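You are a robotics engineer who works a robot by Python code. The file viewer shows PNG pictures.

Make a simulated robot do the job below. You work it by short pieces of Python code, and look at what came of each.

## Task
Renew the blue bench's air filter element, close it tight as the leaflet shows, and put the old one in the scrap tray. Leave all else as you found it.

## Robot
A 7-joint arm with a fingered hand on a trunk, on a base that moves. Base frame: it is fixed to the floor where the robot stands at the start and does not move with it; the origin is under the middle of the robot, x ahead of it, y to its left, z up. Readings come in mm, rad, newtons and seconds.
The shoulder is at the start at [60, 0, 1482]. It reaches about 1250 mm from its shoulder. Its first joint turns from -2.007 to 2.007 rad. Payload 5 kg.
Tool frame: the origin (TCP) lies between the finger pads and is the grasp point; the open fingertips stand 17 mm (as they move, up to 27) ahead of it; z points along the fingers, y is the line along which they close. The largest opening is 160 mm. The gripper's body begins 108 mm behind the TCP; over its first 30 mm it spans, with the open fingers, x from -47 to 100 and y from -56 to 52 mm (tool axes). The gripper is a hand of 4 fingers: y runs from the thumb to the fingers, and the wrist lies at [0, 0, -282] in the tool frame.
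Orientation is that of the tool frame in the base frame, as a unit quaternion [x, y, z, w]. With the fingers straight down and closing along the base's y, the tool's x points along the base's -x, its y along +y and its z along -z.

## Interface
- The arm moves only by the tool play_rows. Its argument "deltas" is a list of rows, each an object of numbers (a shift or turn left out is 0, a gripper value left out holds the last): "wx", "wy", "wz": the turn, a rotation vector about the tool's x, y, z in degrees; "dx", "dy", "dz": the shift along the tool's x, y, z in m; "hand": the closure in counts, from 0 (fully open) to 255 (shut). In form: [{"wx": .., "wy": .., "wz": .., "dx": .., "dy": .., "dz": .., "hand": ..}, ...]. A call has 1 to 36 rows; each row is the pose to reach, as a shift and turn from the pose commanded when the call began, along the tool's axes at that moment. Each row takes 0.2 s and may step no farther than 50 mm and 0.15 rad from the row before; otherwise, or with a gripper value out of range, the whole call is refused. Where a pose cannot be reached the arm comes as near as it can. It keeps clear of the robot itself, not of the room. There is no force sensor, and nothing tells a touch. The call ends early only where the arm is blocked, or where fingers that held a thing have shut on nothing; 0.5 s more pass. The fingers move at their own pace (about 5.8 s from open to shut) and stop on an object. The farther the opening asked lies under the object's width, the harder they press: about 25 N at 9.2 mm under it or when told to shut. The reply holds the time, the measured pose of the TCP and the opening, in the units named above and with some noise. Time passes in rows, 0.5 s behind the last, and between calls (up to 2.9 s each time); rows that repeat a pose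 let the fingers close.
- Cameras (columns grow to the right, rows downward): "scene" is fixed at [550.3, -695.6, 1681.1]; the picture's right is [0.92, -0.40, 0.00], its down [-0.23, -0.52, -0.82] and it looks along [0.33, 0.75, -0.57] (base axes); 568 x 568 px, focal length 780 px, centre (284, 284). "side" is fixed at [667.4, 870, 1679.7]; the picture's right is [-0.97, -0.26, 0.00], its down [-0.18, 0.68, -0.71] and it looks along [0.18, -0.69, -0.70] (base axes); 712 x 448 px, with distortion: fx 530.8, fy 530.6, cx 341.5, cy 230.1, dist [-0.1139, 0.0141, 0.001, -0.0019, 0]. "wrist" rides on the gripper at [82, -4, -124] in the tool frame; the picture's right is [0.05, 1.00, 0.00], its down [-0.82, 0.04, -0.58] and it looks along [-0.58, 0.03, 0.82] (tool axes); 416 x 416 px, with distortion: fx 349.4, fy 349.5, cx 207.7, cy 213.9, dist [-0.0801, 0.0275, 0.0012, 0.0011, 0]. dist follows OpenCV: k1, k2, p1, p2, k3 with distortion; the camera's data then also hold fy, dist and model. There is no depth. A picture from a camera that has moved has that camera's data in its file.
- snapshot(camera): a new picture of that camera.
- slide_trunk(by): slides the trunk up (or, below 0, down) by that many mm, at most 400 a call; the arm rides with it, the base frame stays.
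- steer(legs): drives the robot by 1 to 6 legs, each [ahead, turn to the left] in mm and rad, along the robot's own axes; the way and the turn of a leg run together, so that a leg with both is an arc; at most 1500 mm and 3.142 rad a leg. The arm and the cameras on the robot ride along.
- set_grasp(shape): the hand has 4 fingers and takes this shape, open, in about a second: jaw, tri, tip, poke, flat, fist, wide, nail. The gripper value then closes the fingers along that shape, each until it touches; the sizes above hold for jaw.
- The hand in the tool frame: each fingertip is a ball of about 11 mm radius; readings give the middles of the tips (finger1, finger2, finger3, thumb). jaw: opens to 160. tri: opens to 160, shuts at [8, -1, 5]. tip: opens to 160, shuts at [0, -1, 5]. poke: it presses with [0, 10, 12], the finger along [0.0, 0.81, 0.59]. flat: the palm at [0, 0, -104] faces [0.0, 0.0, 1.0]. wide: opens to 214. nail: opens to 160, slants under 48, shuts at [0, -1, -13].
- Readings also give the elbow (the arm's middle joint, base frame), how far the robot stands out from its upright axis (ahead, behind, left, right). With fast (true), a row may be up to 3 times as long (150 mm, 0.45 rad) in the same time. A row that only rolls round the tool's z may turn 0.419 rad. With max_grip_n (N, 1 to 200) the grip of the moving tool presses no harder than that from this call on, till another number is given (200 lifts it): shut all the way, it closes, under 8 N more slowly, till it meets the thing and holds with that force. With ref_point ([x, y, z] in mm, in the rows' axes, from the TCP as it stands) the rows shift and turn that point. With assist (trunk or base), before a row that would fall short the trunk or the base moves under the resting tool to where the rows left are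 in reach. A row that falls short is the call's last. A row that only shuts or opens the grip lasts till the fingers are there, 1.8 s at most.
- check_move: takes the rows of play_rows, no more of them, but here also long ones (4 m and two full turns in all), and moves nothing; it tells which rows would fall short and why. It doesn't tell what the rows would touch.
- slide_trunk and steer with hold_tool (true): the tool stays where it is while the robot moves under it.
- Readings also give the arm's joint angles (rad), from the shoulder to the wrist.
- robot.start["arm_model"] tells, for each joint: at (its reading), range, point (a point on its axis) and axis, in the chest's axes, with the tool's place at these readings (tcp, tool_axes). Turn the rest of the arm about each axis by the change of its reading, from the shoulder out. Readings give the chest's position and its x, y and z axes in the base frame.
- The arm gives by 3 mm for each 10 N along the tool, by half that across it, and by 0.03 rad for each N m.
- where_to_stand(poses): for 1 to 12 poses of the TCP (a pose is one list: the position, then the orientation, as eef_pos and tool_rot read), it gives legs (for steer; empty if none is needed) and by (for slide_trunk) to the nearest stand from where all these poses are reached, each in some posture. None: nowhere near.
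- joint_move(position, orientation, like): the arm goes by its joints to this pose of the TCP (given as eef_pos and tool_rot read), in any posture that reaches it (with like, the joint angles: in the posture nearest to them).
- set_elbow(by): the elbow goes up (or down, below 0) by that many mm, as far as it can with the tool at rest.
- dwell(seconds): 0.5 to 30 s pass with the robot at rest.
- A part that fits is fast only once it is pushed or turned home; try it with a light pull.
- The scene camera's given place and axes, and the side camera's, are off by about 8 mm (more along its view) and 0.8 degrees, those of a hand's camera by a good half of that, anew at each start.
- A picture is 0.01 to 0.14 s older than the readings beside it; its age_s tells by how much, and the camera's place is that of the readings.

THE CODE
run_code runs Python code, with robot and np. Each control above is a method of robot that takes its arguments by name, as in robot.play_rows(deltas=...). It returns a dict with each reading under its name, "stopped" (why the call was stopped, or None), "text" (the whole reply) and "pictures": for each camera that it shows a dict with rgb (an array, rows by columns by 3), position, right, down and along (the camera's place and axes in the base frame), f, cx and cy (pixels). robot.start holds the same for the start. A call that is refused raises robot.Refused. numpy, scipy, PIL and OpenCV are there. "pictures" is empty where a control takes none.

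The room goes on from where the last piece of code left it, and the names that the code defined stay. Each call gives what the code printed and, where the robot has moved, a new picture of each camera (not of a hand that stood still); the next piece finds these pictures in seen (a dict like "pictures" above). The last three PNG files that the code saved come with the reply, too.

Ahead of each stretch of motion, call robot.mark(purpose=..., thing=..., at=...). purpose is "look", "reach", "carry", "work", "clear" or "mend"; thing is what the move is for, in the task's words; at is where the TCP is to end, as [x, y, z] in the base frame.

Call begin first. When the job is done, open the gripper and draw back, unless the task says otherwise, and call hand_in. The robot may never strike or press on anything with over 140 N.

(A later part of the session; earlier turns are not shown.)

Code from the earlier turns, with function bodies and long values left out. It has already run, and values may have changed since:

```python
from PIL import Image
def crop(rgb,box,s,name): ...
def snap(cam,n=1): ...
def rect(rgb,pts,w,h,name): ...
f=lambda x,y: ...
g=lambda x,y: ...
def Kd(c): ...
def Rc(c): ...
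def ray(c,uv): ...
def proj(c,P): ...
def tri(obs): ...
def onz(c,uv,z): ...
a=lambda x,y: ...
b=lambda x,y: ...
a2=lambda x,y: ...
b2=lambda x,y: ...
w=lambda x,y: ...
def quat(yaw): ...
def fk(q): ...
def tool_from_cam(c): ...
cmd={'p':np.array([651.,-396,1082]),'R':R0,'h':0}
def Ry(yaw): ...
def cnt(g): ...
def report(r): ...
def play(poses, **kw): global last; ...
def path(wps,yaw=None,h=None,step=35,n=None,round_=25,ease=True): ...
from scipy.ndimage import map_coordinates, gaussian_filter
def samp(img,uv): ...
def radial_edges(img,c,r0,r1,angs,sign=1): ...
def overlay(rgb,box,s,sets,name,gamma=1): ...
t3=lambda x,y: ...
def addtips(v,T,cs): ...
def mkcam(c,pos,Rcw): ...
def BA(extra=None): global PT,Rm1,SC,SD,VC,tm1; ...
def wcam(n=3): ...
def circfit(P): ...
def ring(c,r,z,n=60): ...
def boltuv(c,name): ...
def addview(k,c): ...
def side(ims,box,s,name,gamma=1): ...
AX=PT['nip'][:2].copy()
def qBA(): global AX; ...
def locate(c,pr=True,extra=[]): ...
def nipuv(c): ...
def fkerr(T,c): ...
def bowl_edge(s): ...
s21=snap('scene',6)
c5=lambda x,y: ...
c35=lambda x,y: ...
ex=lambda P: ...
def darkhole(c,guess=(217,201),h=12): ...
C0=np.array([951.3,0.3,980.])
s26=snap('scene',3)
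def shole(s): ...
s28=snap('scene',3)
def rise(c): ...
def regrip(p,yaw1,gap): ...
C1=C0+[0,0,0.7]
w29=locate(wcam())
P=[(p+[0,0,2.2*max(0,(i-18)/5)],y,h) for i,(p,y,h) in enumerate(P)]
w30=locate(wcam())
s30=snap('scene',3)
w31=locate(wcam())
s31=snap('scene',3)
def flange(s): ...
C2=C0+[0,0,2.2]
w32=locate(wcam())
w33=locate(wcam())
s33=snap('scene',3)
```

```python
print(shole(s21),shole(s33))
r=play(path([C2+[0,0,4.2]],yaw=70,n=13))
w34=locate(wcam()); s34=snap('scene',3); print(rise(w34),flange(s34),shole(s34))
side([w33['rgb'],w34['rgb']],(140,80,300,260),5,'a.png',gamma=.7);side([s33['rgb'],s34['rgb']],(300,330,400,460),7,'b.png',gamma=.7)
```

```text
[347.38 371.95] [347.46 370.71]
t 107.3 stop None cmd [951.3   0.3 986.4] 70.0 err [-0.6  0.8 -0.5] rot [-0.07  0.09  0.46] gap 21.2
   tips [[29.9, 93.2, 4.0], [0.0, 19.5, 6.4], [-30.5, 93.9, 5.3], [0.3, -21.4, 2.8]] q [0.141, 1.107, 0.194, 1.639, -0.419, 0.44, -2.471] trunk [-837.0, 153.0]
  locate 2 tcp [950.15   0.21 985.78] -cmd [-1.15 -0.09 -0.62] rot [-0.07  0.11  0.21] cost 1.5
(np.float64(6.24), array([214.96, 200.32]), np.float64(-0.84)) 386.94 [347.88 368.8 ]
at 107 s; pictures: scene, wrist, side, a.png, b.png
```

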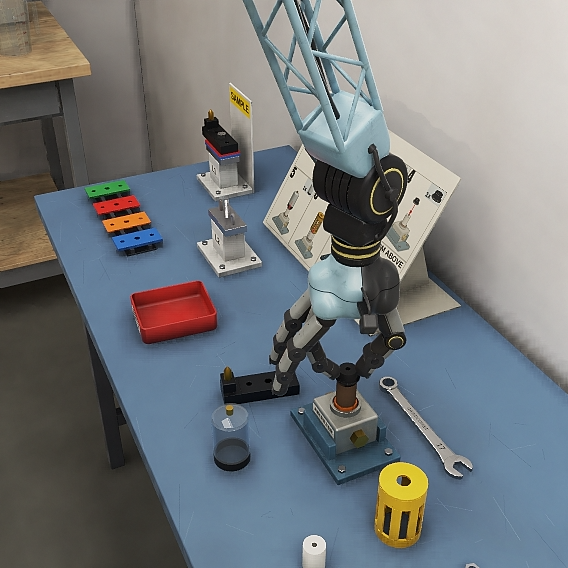

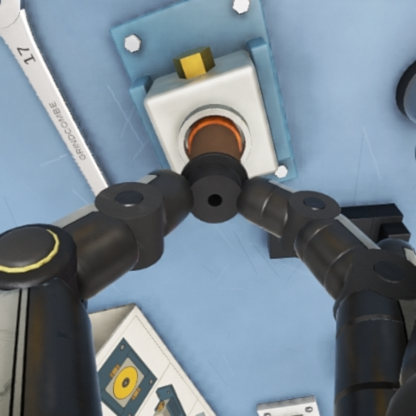

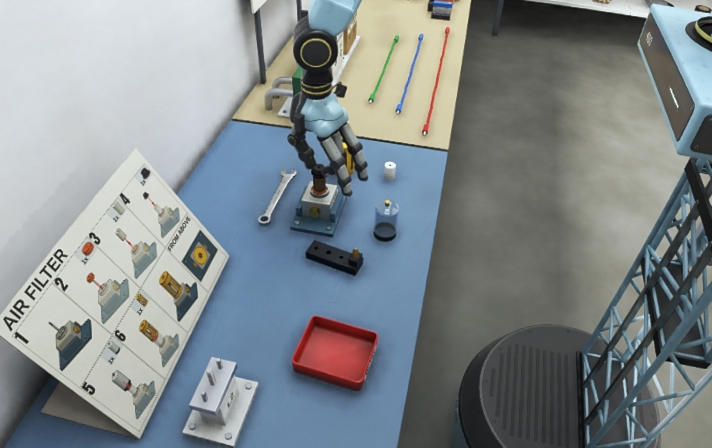

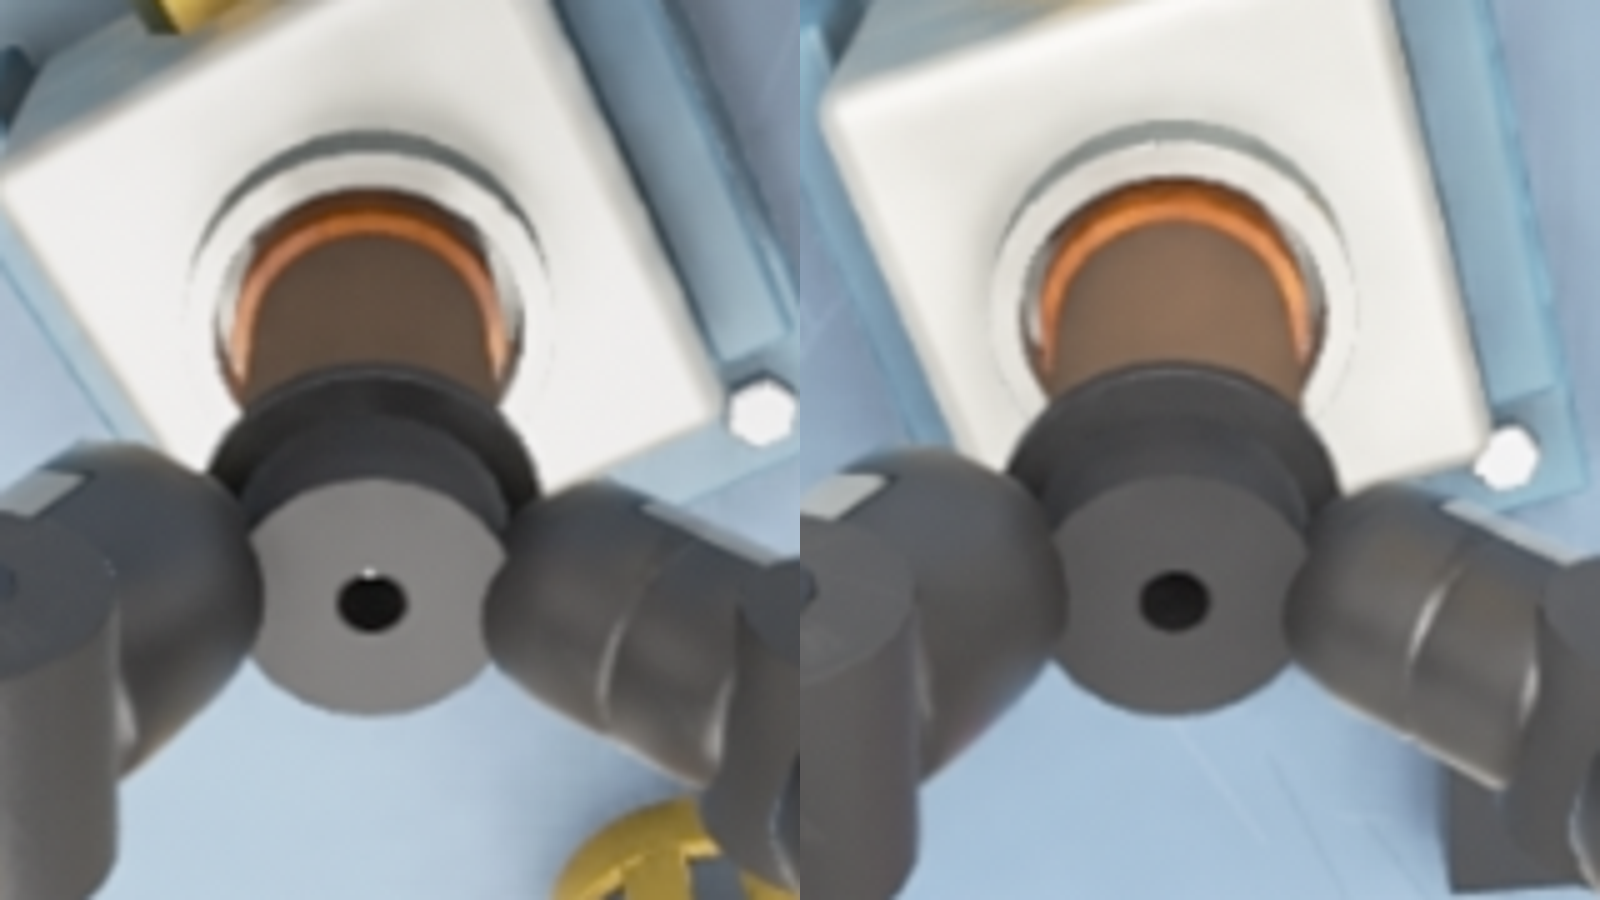

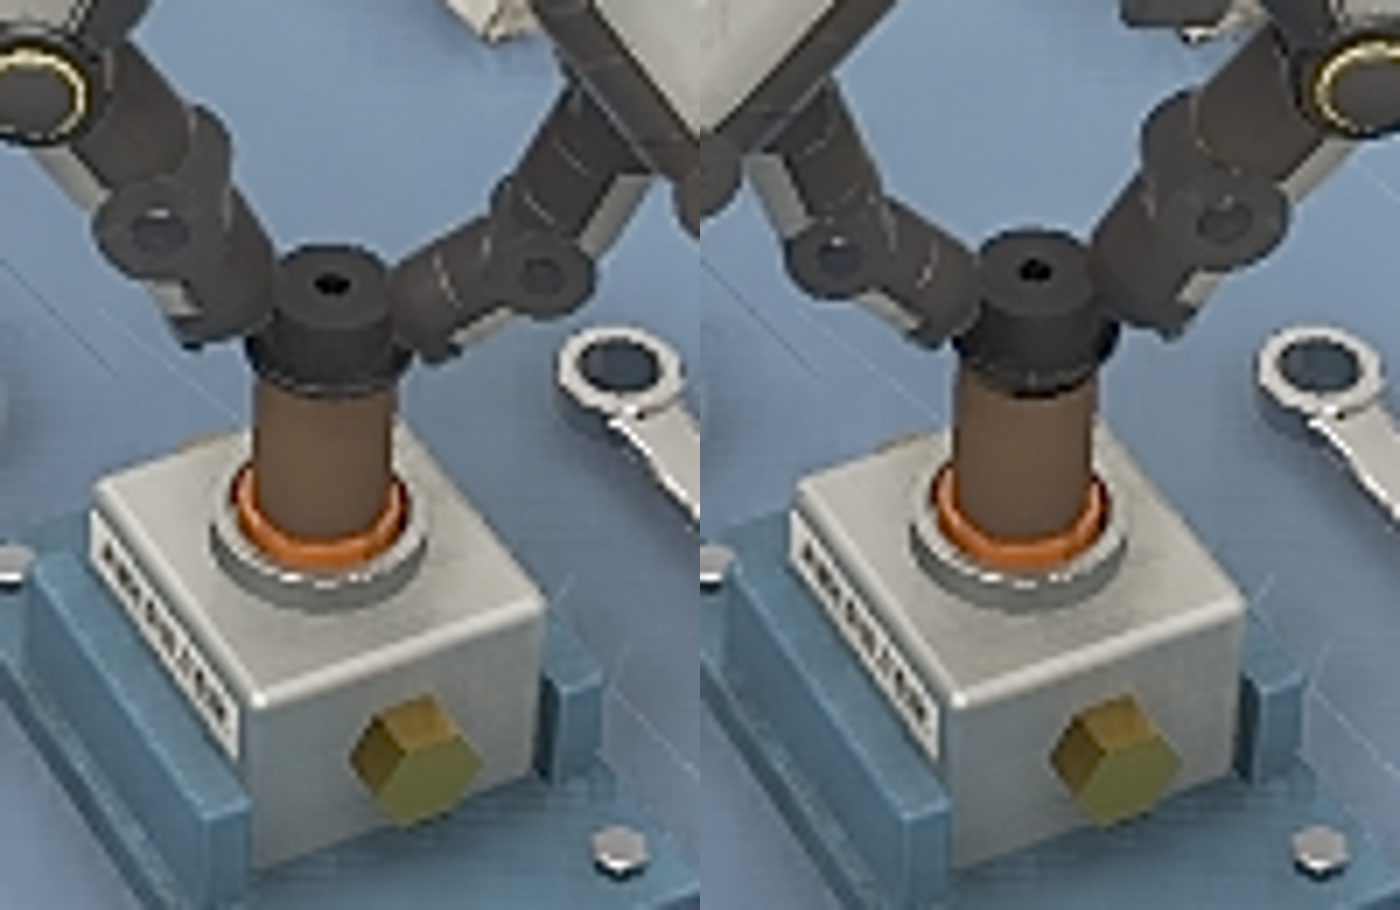

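```python
ZT=850.2
PC=np.array([838,-75,868.8])
robot.mark(purpose='carry',thing='black baffle (set aside)',at=list(PC))
P=path([[951.3,0.3,1022],[838,-75,985],[838,-75,880]],step=22,round_=18)
n=len(P)
P=[(p,70+15*np.clip((i-1)/(n-4),0,1),None) for i,(p,_,_) in enumerate(P)]
P+=[(PC+[0,0,d],85,None) for d in (6,2.5,0)]
r=play(P)
w35=locate(wcam()); s35=snap('scene',6); d35=snap('side',6); print(darkhole(w35))
side([w34['rgb'],w35['rgb']],(140,80,300,260),5,'a.png',gamma=.7)
overlay(s35['rgb'],(300,330,400,460),9,[proj(SC,[[*AX,z] for z in range(910,1001,10)])],'b.png',gamma=.6); crop(s35['rgb'],(200,440,360,560),7,'c.png')
```

```text
t 110.8 stop None cmd [838.  -75.  868.8] 85 err [ 1.  -0.6  0.6] rot [-0.15  0.17 -0.11] gap 21.3
   tips [[29.9, 93.2, 4.0], [0.0, 19.5, 6.4], [-30.5, 93.9, 5.3], [0.3, -21.4, 2.8]] q [0.201, 1.243, 0.082, 1.792, -0.628, 0.136, -2.604] trunk [-837.0, 153.0]
  locate 0 tcp [839.  -75.6 869.4] -cmd [ 1.  -0.6  0.6] rot [-0.15  0.17 -0.11] cost 0.0
[214.71 200.52]
at 111 s; pictures: scene, wrist, side, a.png, b.png, c.png
```

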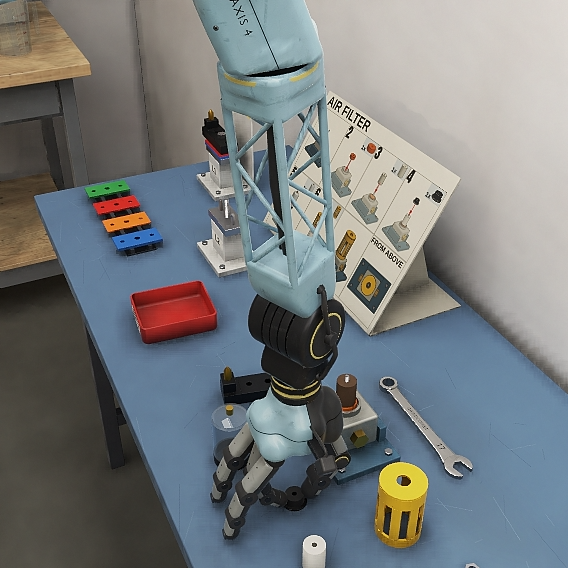

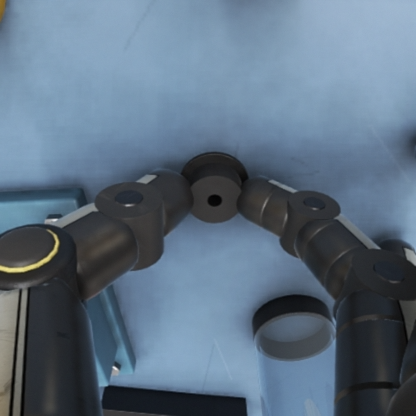

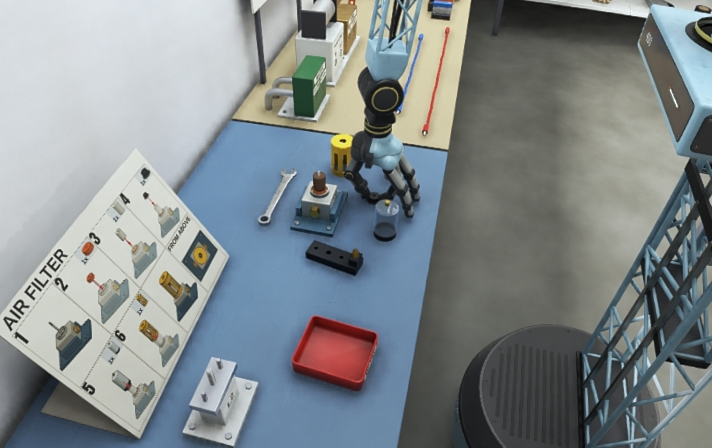

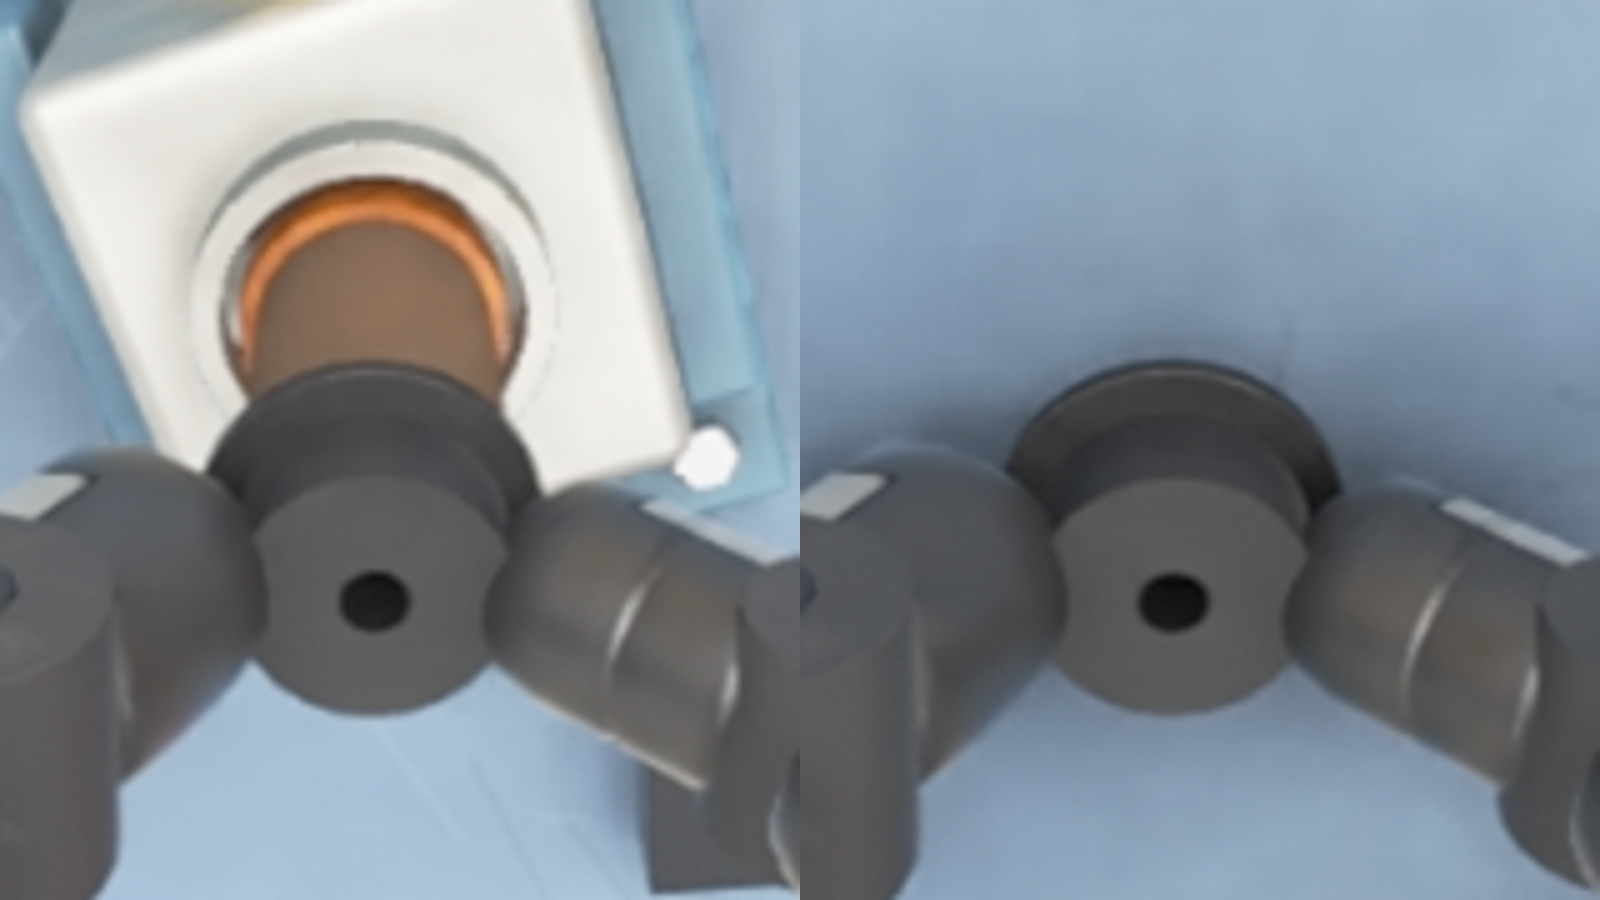

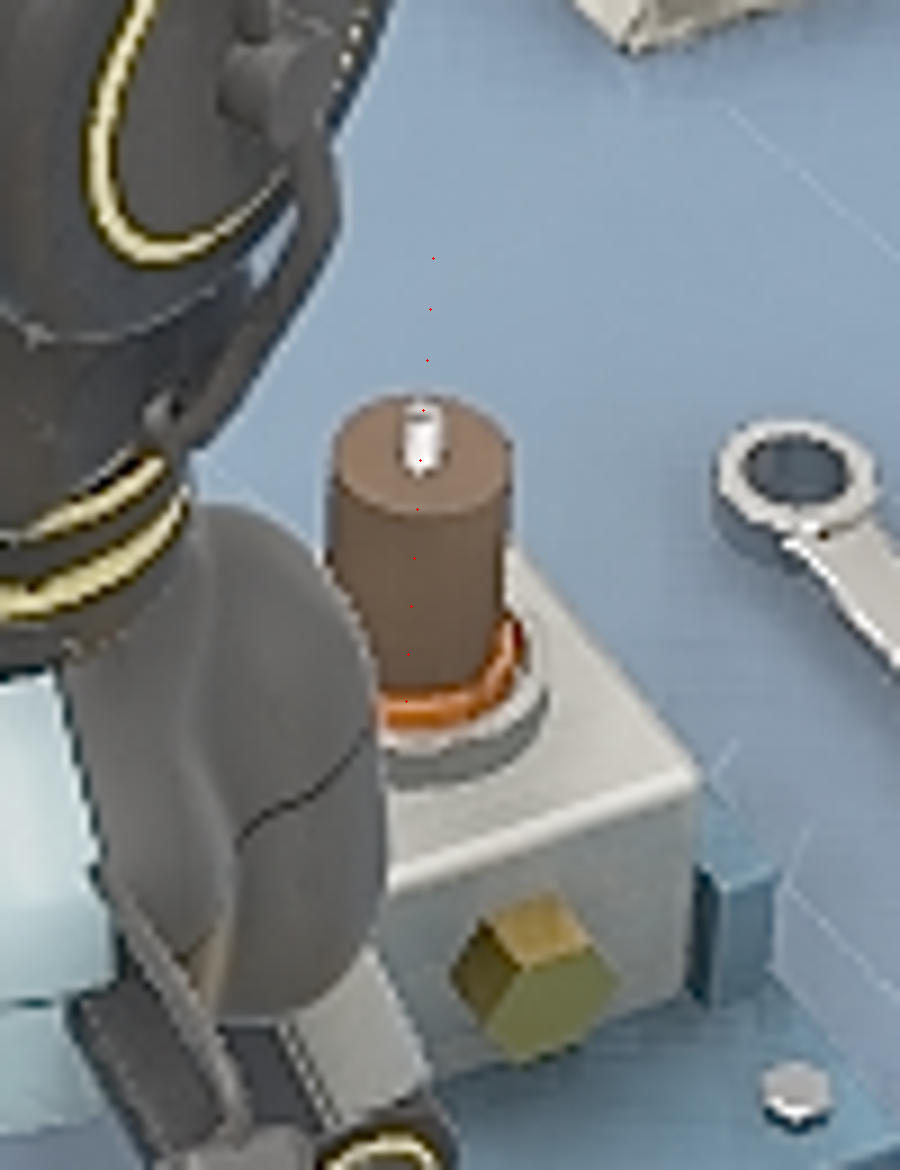

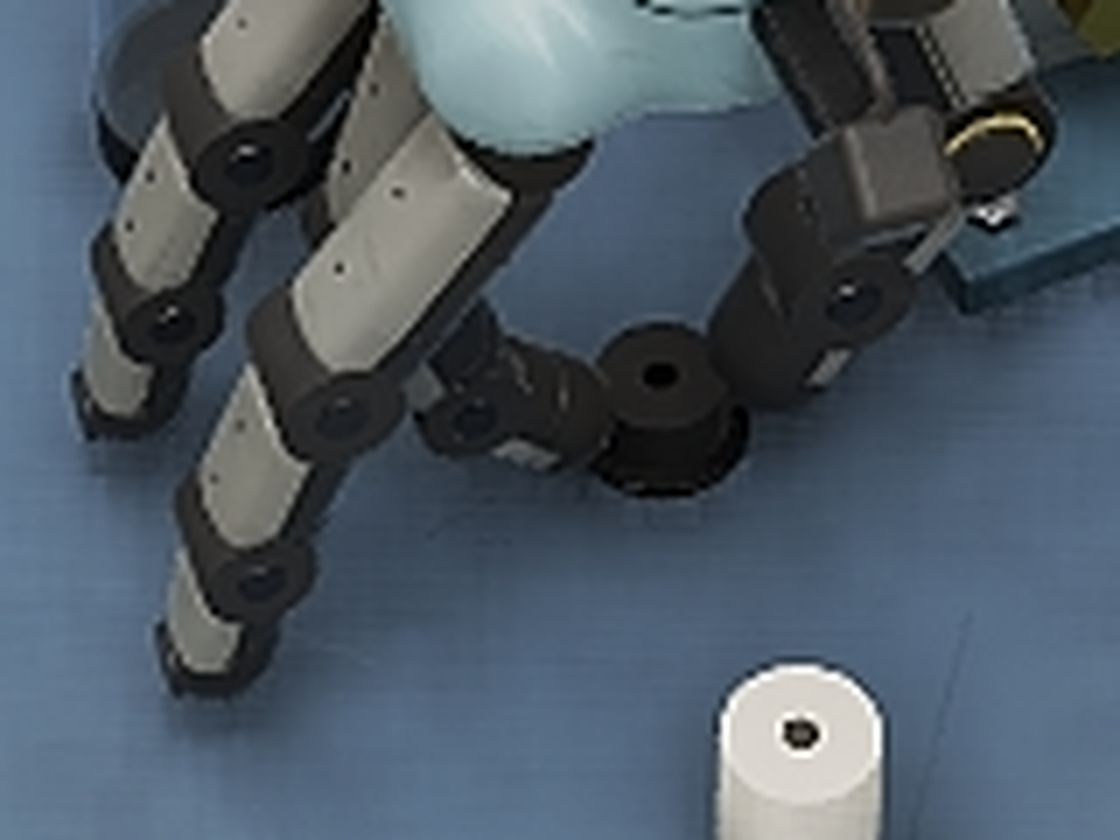

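```python
robot.mark(purpose='clear',thing='black baffle',at=list(PC))
r=play([(cmd['p'],85,cnt(44))])
w36=wcam(); print(darkhole(w36))
E0=np.array([951.2,0.3,956.])
robot.mark(purpose='reach',thing='old filter element',at=list(E0))
P=path([[838,-75,985],[945,-4,1010],[951.2,0.3,990],E0],yaw=70,step=22,round_=40)
print(np.array([p for p,_,_ in P]))
r=play(P)
w37=locate(wcam(4)); s37=snap('scene',4)
print('axis in tool',w37['R'].inv().apply(np.r_[AX,961.3]-w37['tcp']))
overlay(w37['rgb'],(140,100,300,280),6,[proj(w37,ring(AX,14,961.3)),proj(w37,ring(AX,14,923.5)),proj(w37,ring(AX,2.8,970,20))],'a.png',gamma=.7)
crop(s37['rgb'],(200,330,440,568),5,'c.png')
```

```text
t 112.9 stop None cmd [838.  -75.  868.8] 85 err [ 1.3 -0.5  0.9] rot [-0.08  0.08 -0.11] gap 42.8
   tips [[29.7, 123.6, -14.3], [-0.1, 31.9, 6.5], [-30.4, 124.0, -13.4], [0.6, -33.9, 3.6]] q [0.199, 1.243, 0.08, 1.794, -0.628, 0.134, -2.604] trunk [-837.0, 153.0]
[209.72 200.77]
[[ 838.    -75.    883.35]
 [ 838.    -75.    899.08]
 [ 838.    -75.    916.93]
 [ 838.    -75.    937.42]
 [ 839.58  -73.95  960.41]
 [ 850.21  -66.9   981.69]
 [ 870.08  -53.72  992.44]
 [ 891.69  -39.37  997.54]
 [ 912.35  -25.66 1002.37]
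 [ 931.28  -13.1  1006.79]
 [ 946.73   -2.79 1003.26]
 [ 950.85    0.06  986.26]
 [ 951.2     0.3   970.55]
 [ 951.2     0.3   956.  ]]
t 116.2 stop None cmd [951.2   0.3 956. ] 70.0 err [-0.9 -0.4 -1.1] rot [-0.13  0.19  0.3 ] gap 45.1
   tips [[29.7, 123.6, -14.3], [-0.8, 33.6, 5.7], [-30.2, 125.5, -15.1], [-0.2, -35.0, 3.4]] q [0.159, 1.166, 0.218, 1.606, -0.501, 0.431, -2.407] trunk [-837.0, 153.0]
  locate 1 tcp [950.15   0.06 954.87] -cmd [-1.05 -0.24 -1.13] rot [-0.13  0.19  0.3 ] cost 0.0
axis in tool [ 0.24 -0.19 -6.43]
at 116 s; pictures: scene, wrist, side, a.png, c.png
```

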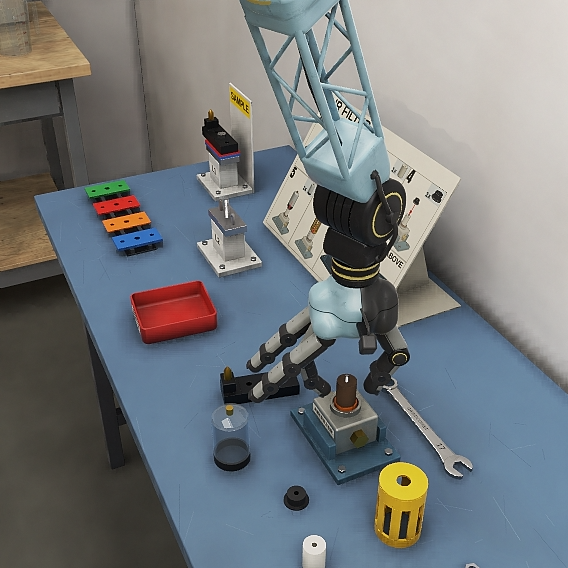

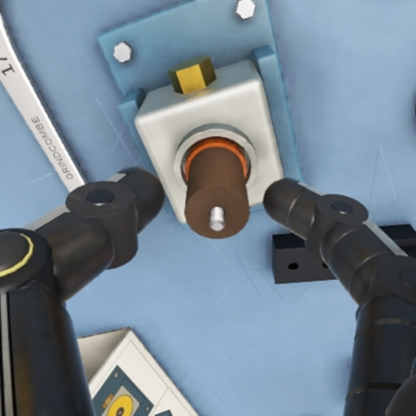

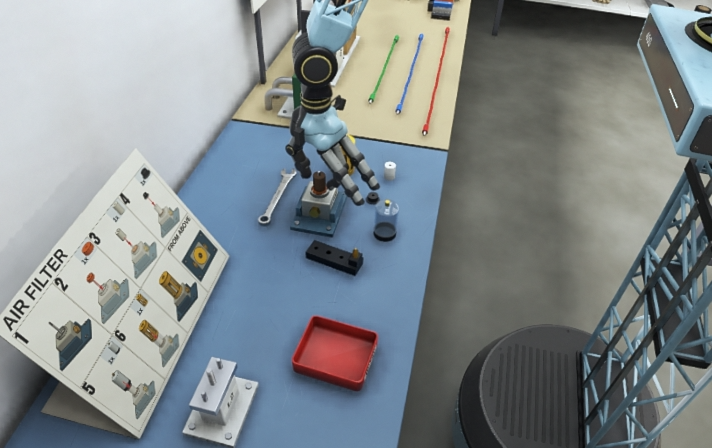

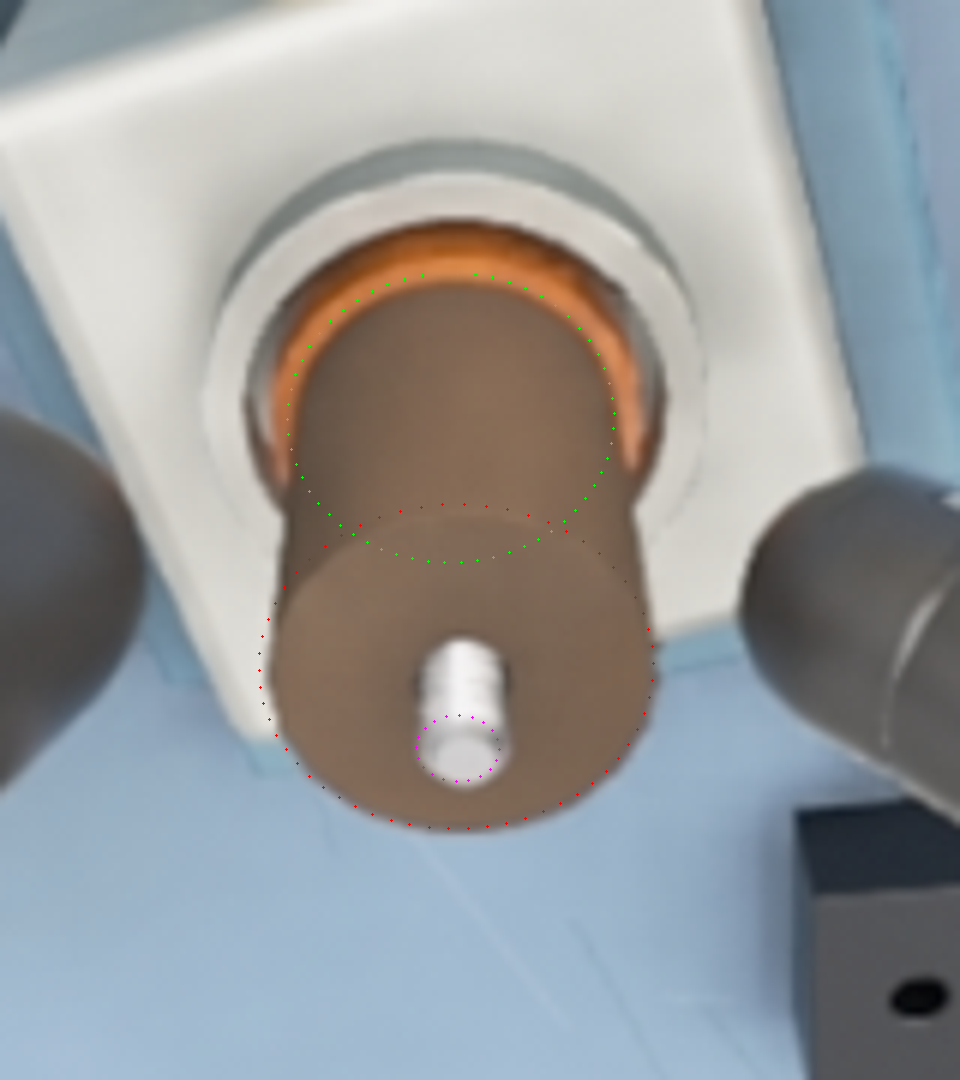

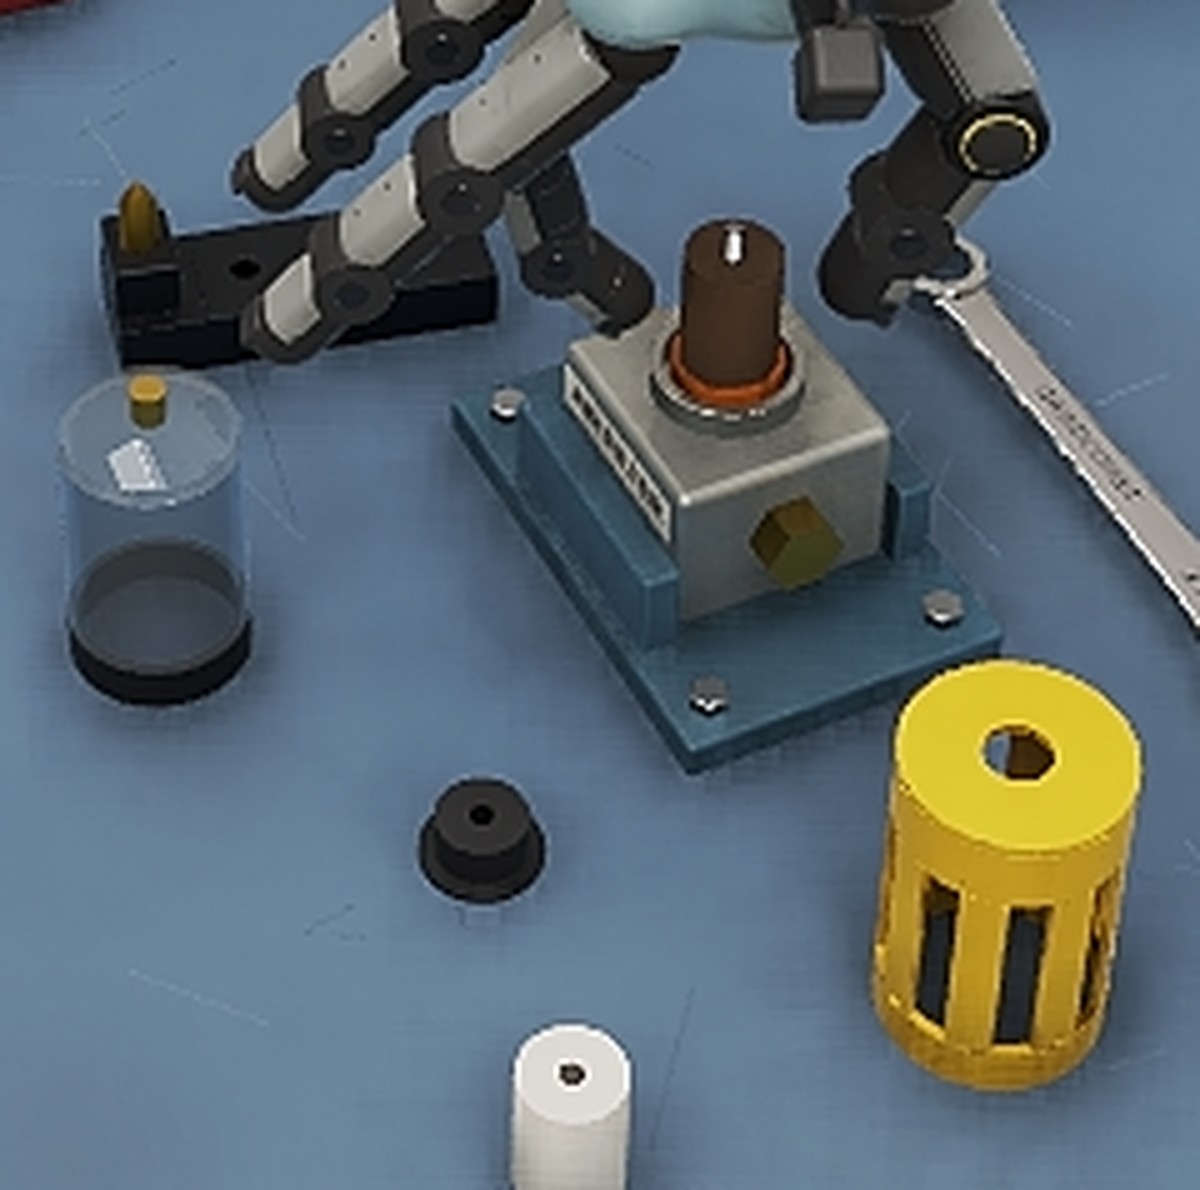

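```python
r=play([(cmd['p'],70,255)],max_grip_n=12)
w38=locate(wcam(4)); s38=snap('scene',4); d38=snap('side',4)
robot.mark(purpose='carry',thing='old filter element (to the scrap tray)',at=[811,368,886])
r=play(path([E0+[-0.5,0,53]],n=7))
w39=locate(wcam(6)); s39=snap('scene',6); d39=snap('side',6)
side([w38['rgb'],w39['rgb']],(140,80,300,260),5,'a.png',gamma=.7);side([s38['rgb'],s39['rgb']],(300,310,400,440),7,'b.png',gamma=.7);side([d38['rgb'],d39['rgb']],(285,135,355,225),10,'c.png',gamma=.7)
tray=np.array([tri([(SC,a2(*p)),(SD,b2(*q))])[0] for p,q in [((107,175),(552,548)),((455,105),(140,428)),((529,265),(260,158)),((165,345),(642,258))]]);print(tray,tray.mean(0))
```

```text
t 118.1 stop None cmd [951.2   0.3 956. ] 70 err [-1.4 -0.4 -1.2] rot [-0.13  0.19  0.3 ] gap 25.3
   tips [[29.6, 109.4, -3.5], [-0.4, 21.0, 6.3], [-29.9, 110.3, -3.2], [0.5, -24.2, 3.6]] q [0.159, 1.164, 0.218, 1.607, -0.501, 0.429, -2.407] trunk [-837.0, 153.0]
  locate 1 tcp [949.49   0.63 954.78] -cmd [-1.71  0.33 -1.22] rot [-0.12  0.19  0.31] cost 0.3
t 120.0 stop None cmd [ 950.7    0.3 1009. ] 70.0 err [-1.4 -0.1 -1.4] rot [-0.07  0.09  0.3 ] gap 25.2
   tips [[29.4, 95.4, 3.6], [-0.4, 21.0, 6.3], [-29.9, 94.9, 3.6], [0.5, -24.2, 3.6]] q [0.169, 1.07, 0.232, 1.663, -0.468, 0.468, -2.429] trunk [-837.0, 153.0]
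  locate 2 tcp [ 948.79    0.09 1007.3 ] -cmd [-1.91 -0.21 -1.7 ] rot [-0.07  0.11  0.28] cost 0.2
[[749.82 422.47 884.58]
 [874.74 415.41 883.94]
 [868.33 314.31 884.54]
 [744.8  320.2  885.11]] [809.42 368.1  884.54]
at 120 s; pictures: scene, wrist, side, a.png, b.png, c.png
```

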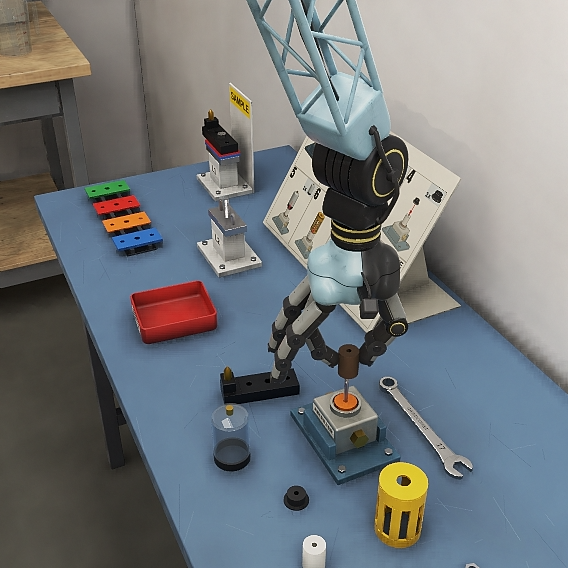

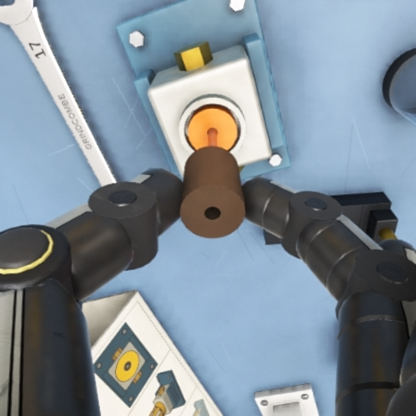

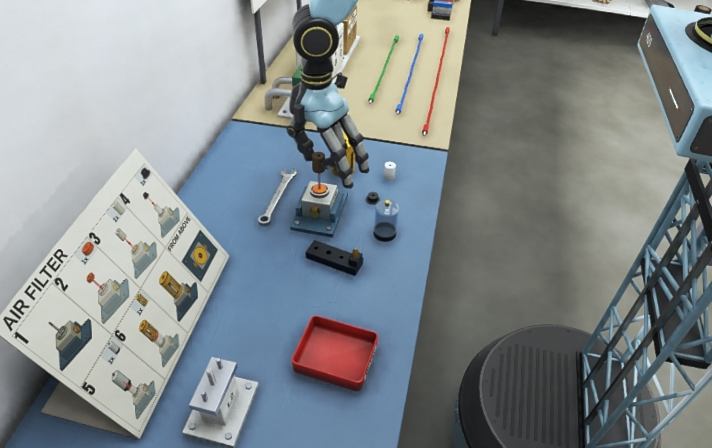

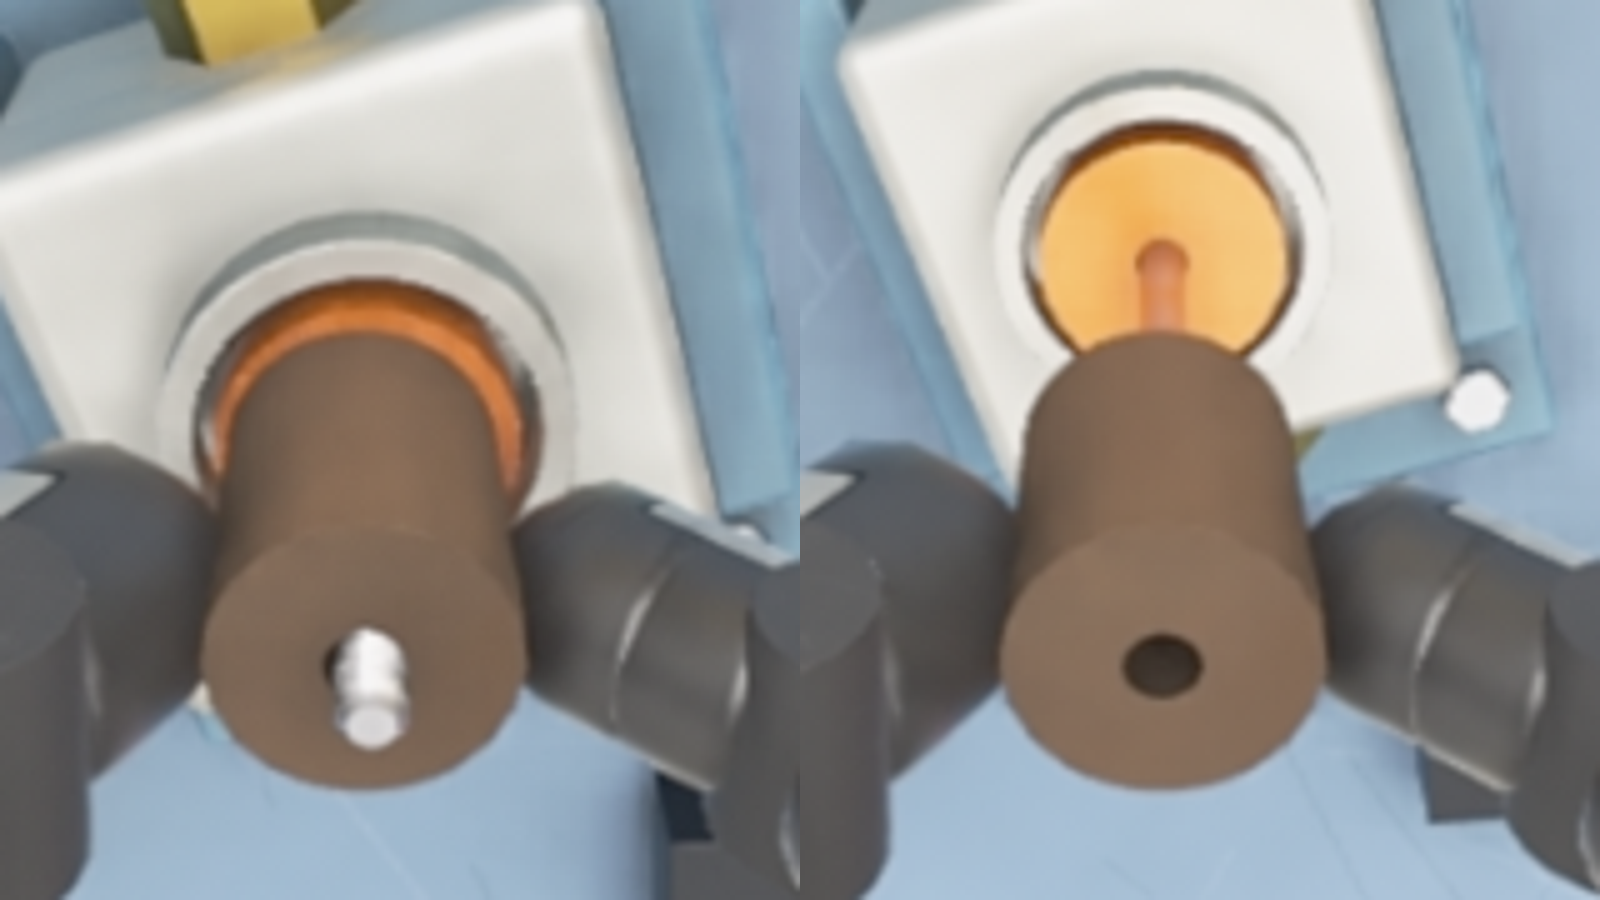

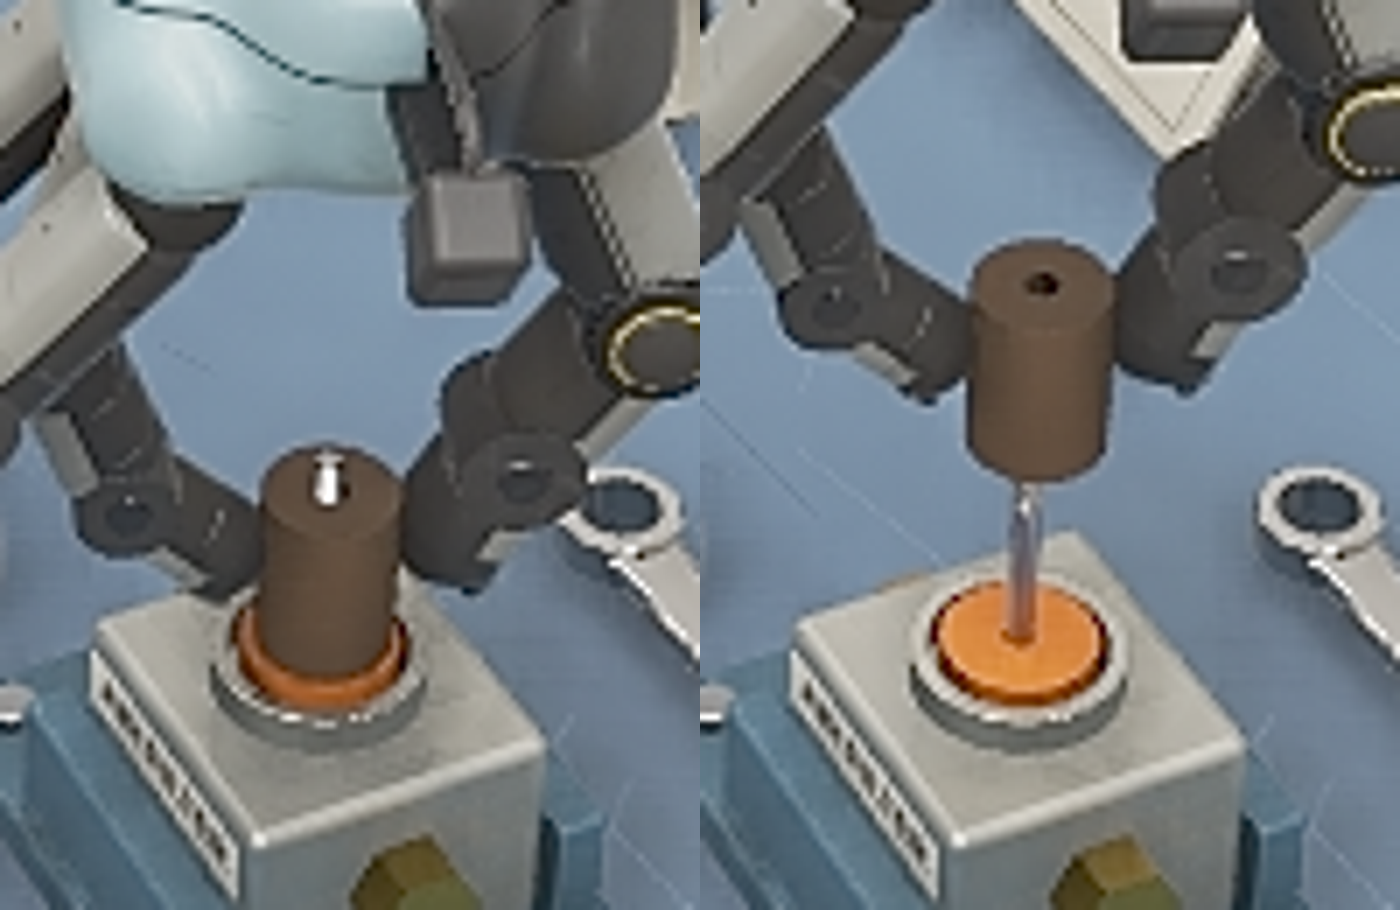

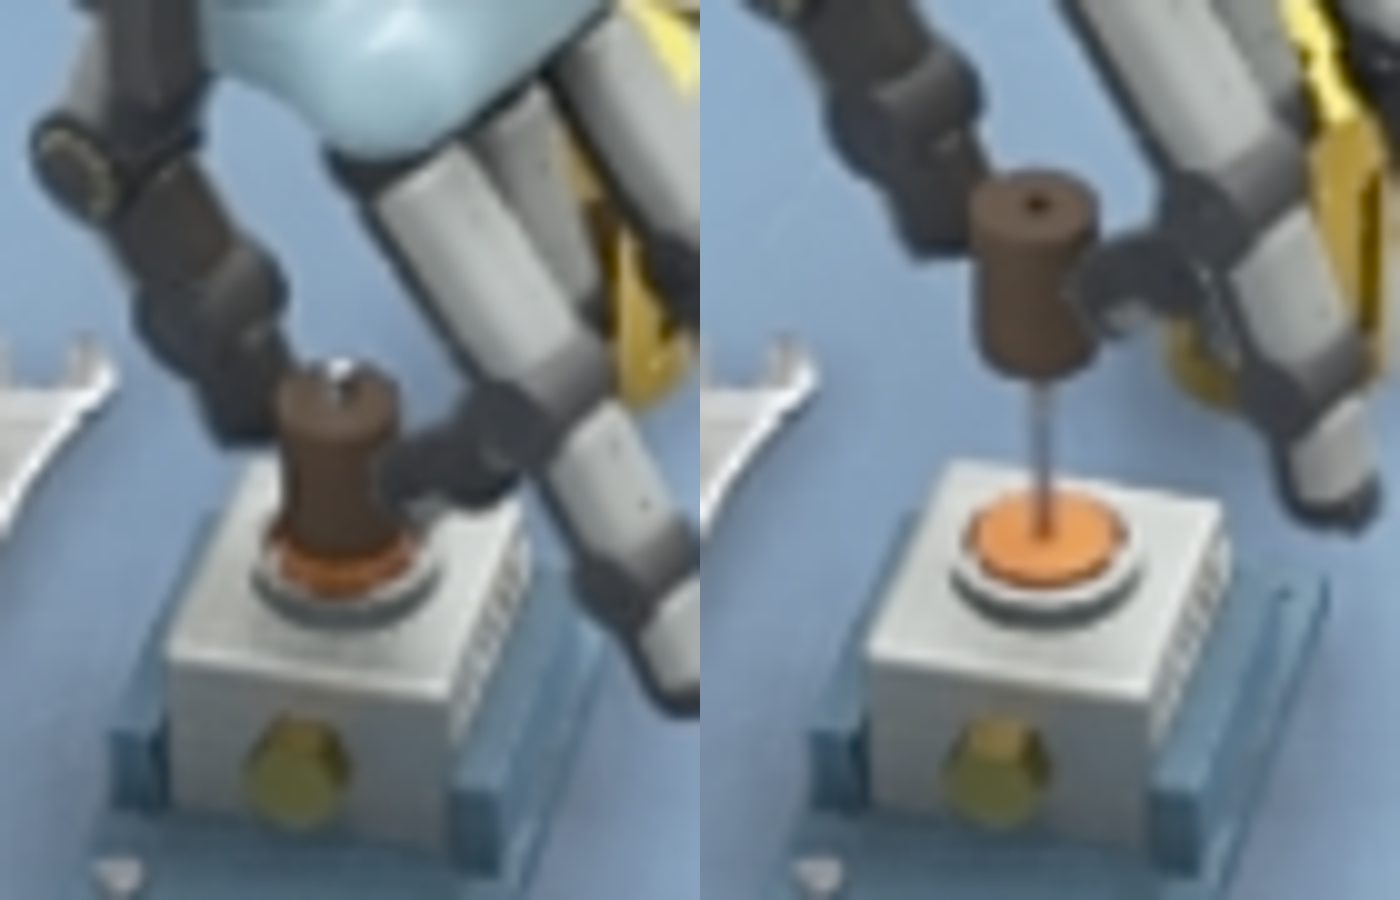

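```python
def planeview(c,rgb,o,ex_,ey,w_,h_,s):
    gx,gy=np.meshgrid(np.arange(w_*s)/s,np.arange(h_*s)/s); Pw=o+gx.reshape(-1,1)*ex_+gy.reshape(-1,1)*ey; U=proj(c,Pw)
    return np.stack([map_coordinates(rgb[:,:,k],[U[:,1]-.5,U[:,0]-.5],order=3) for k in range(3)],1).reshape(h_*s,w_*s,3)
e=(tray[3]-tray[0]);e/=np.linalg.norm(e)
Image.fromarray(np.clip(np.vstack([planeview(SC,s39['rgb'],tray[0]+[-2,0,8],e,np.array([0,0,-1.]),105,50,7),planeview(SD,d39['rgb'],tray[0]+[-2,0,8],e,np.array([0,0,-1.]),105,50,7)]),0,255).astype(np.uint8)).save('c.png')
PTR=np.array([813,368,886.])
P=path([[950.7,0.3,1030],[813,368,985],[813,368,897]],step=34,round_=40)
n=len(P)
P=[(p,70+15*np.clip((i)/(n-3),0,1),None) for i,(p,_,_) in enumerate(P)]
P=[(cmd['p']+[0,0,8],70,None)]+P+[(PTR+[0,0,d],85,None) for d in (5,2,0)]
print(np.array([p for p,_,_ in P]))
r=play(P)
w40=wcam(); s40=snap('scene',3); d40=snap('side',3)
crop(s40['rgb'],(90,230,250,370),7,'a.png'); crop(d40['rgb'],(270,270,440,410),6,'b.png')
```

```text
[[ 950.7     0.3  1017.  ]
 [ 948.44    6.34 1028.74]
 [ 939.86   29.25 1026.46]
 [ 930.24   54.93 1023.31]
 [ 919.29   84.17 1019.74]
 [ 906.95  117.12 1015.7 ]
 [ 893.4   153.31 1011.27]
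 [ 879.03  191.69 1006.58]
 [ 864.36  230.85 1001.78]
 [ 849.99  269.23  997.09]
 [ 836.44  305.42  992.66]
 [ 824.12  338.3   988.1 ]
 [ 815.23  362.05  971.09]
 [ 813.    368.    944.6 ]
 [ 813.    368.    919.98]
 [ 813.    368.    897.  ]
 [ 813.    368.    891.  ]
 [ 813.    368.    888.  ]
 [ 813.    368.    886.  ]]
t 124.3 stop None cmd [813. 368. 886.] 85 err [ 0.1 -0.2 -1.5] rot [ 0.15 -0.17 -0.19] gap 25.2
   tips [[29.4, 95.4, 3.6], [-0.4, 21.0, 6.3], [-29.9, 94.9, 3.6], [0.5, -24.2, 3.6]] q [-0.469, 1.262, 0.155, 1.606, -0.494, 0.311, -2.059] trunk [-837.0, 153.0]
at 124 s; pictures: scene, wrist, side, c.png, a.png, b.png
```

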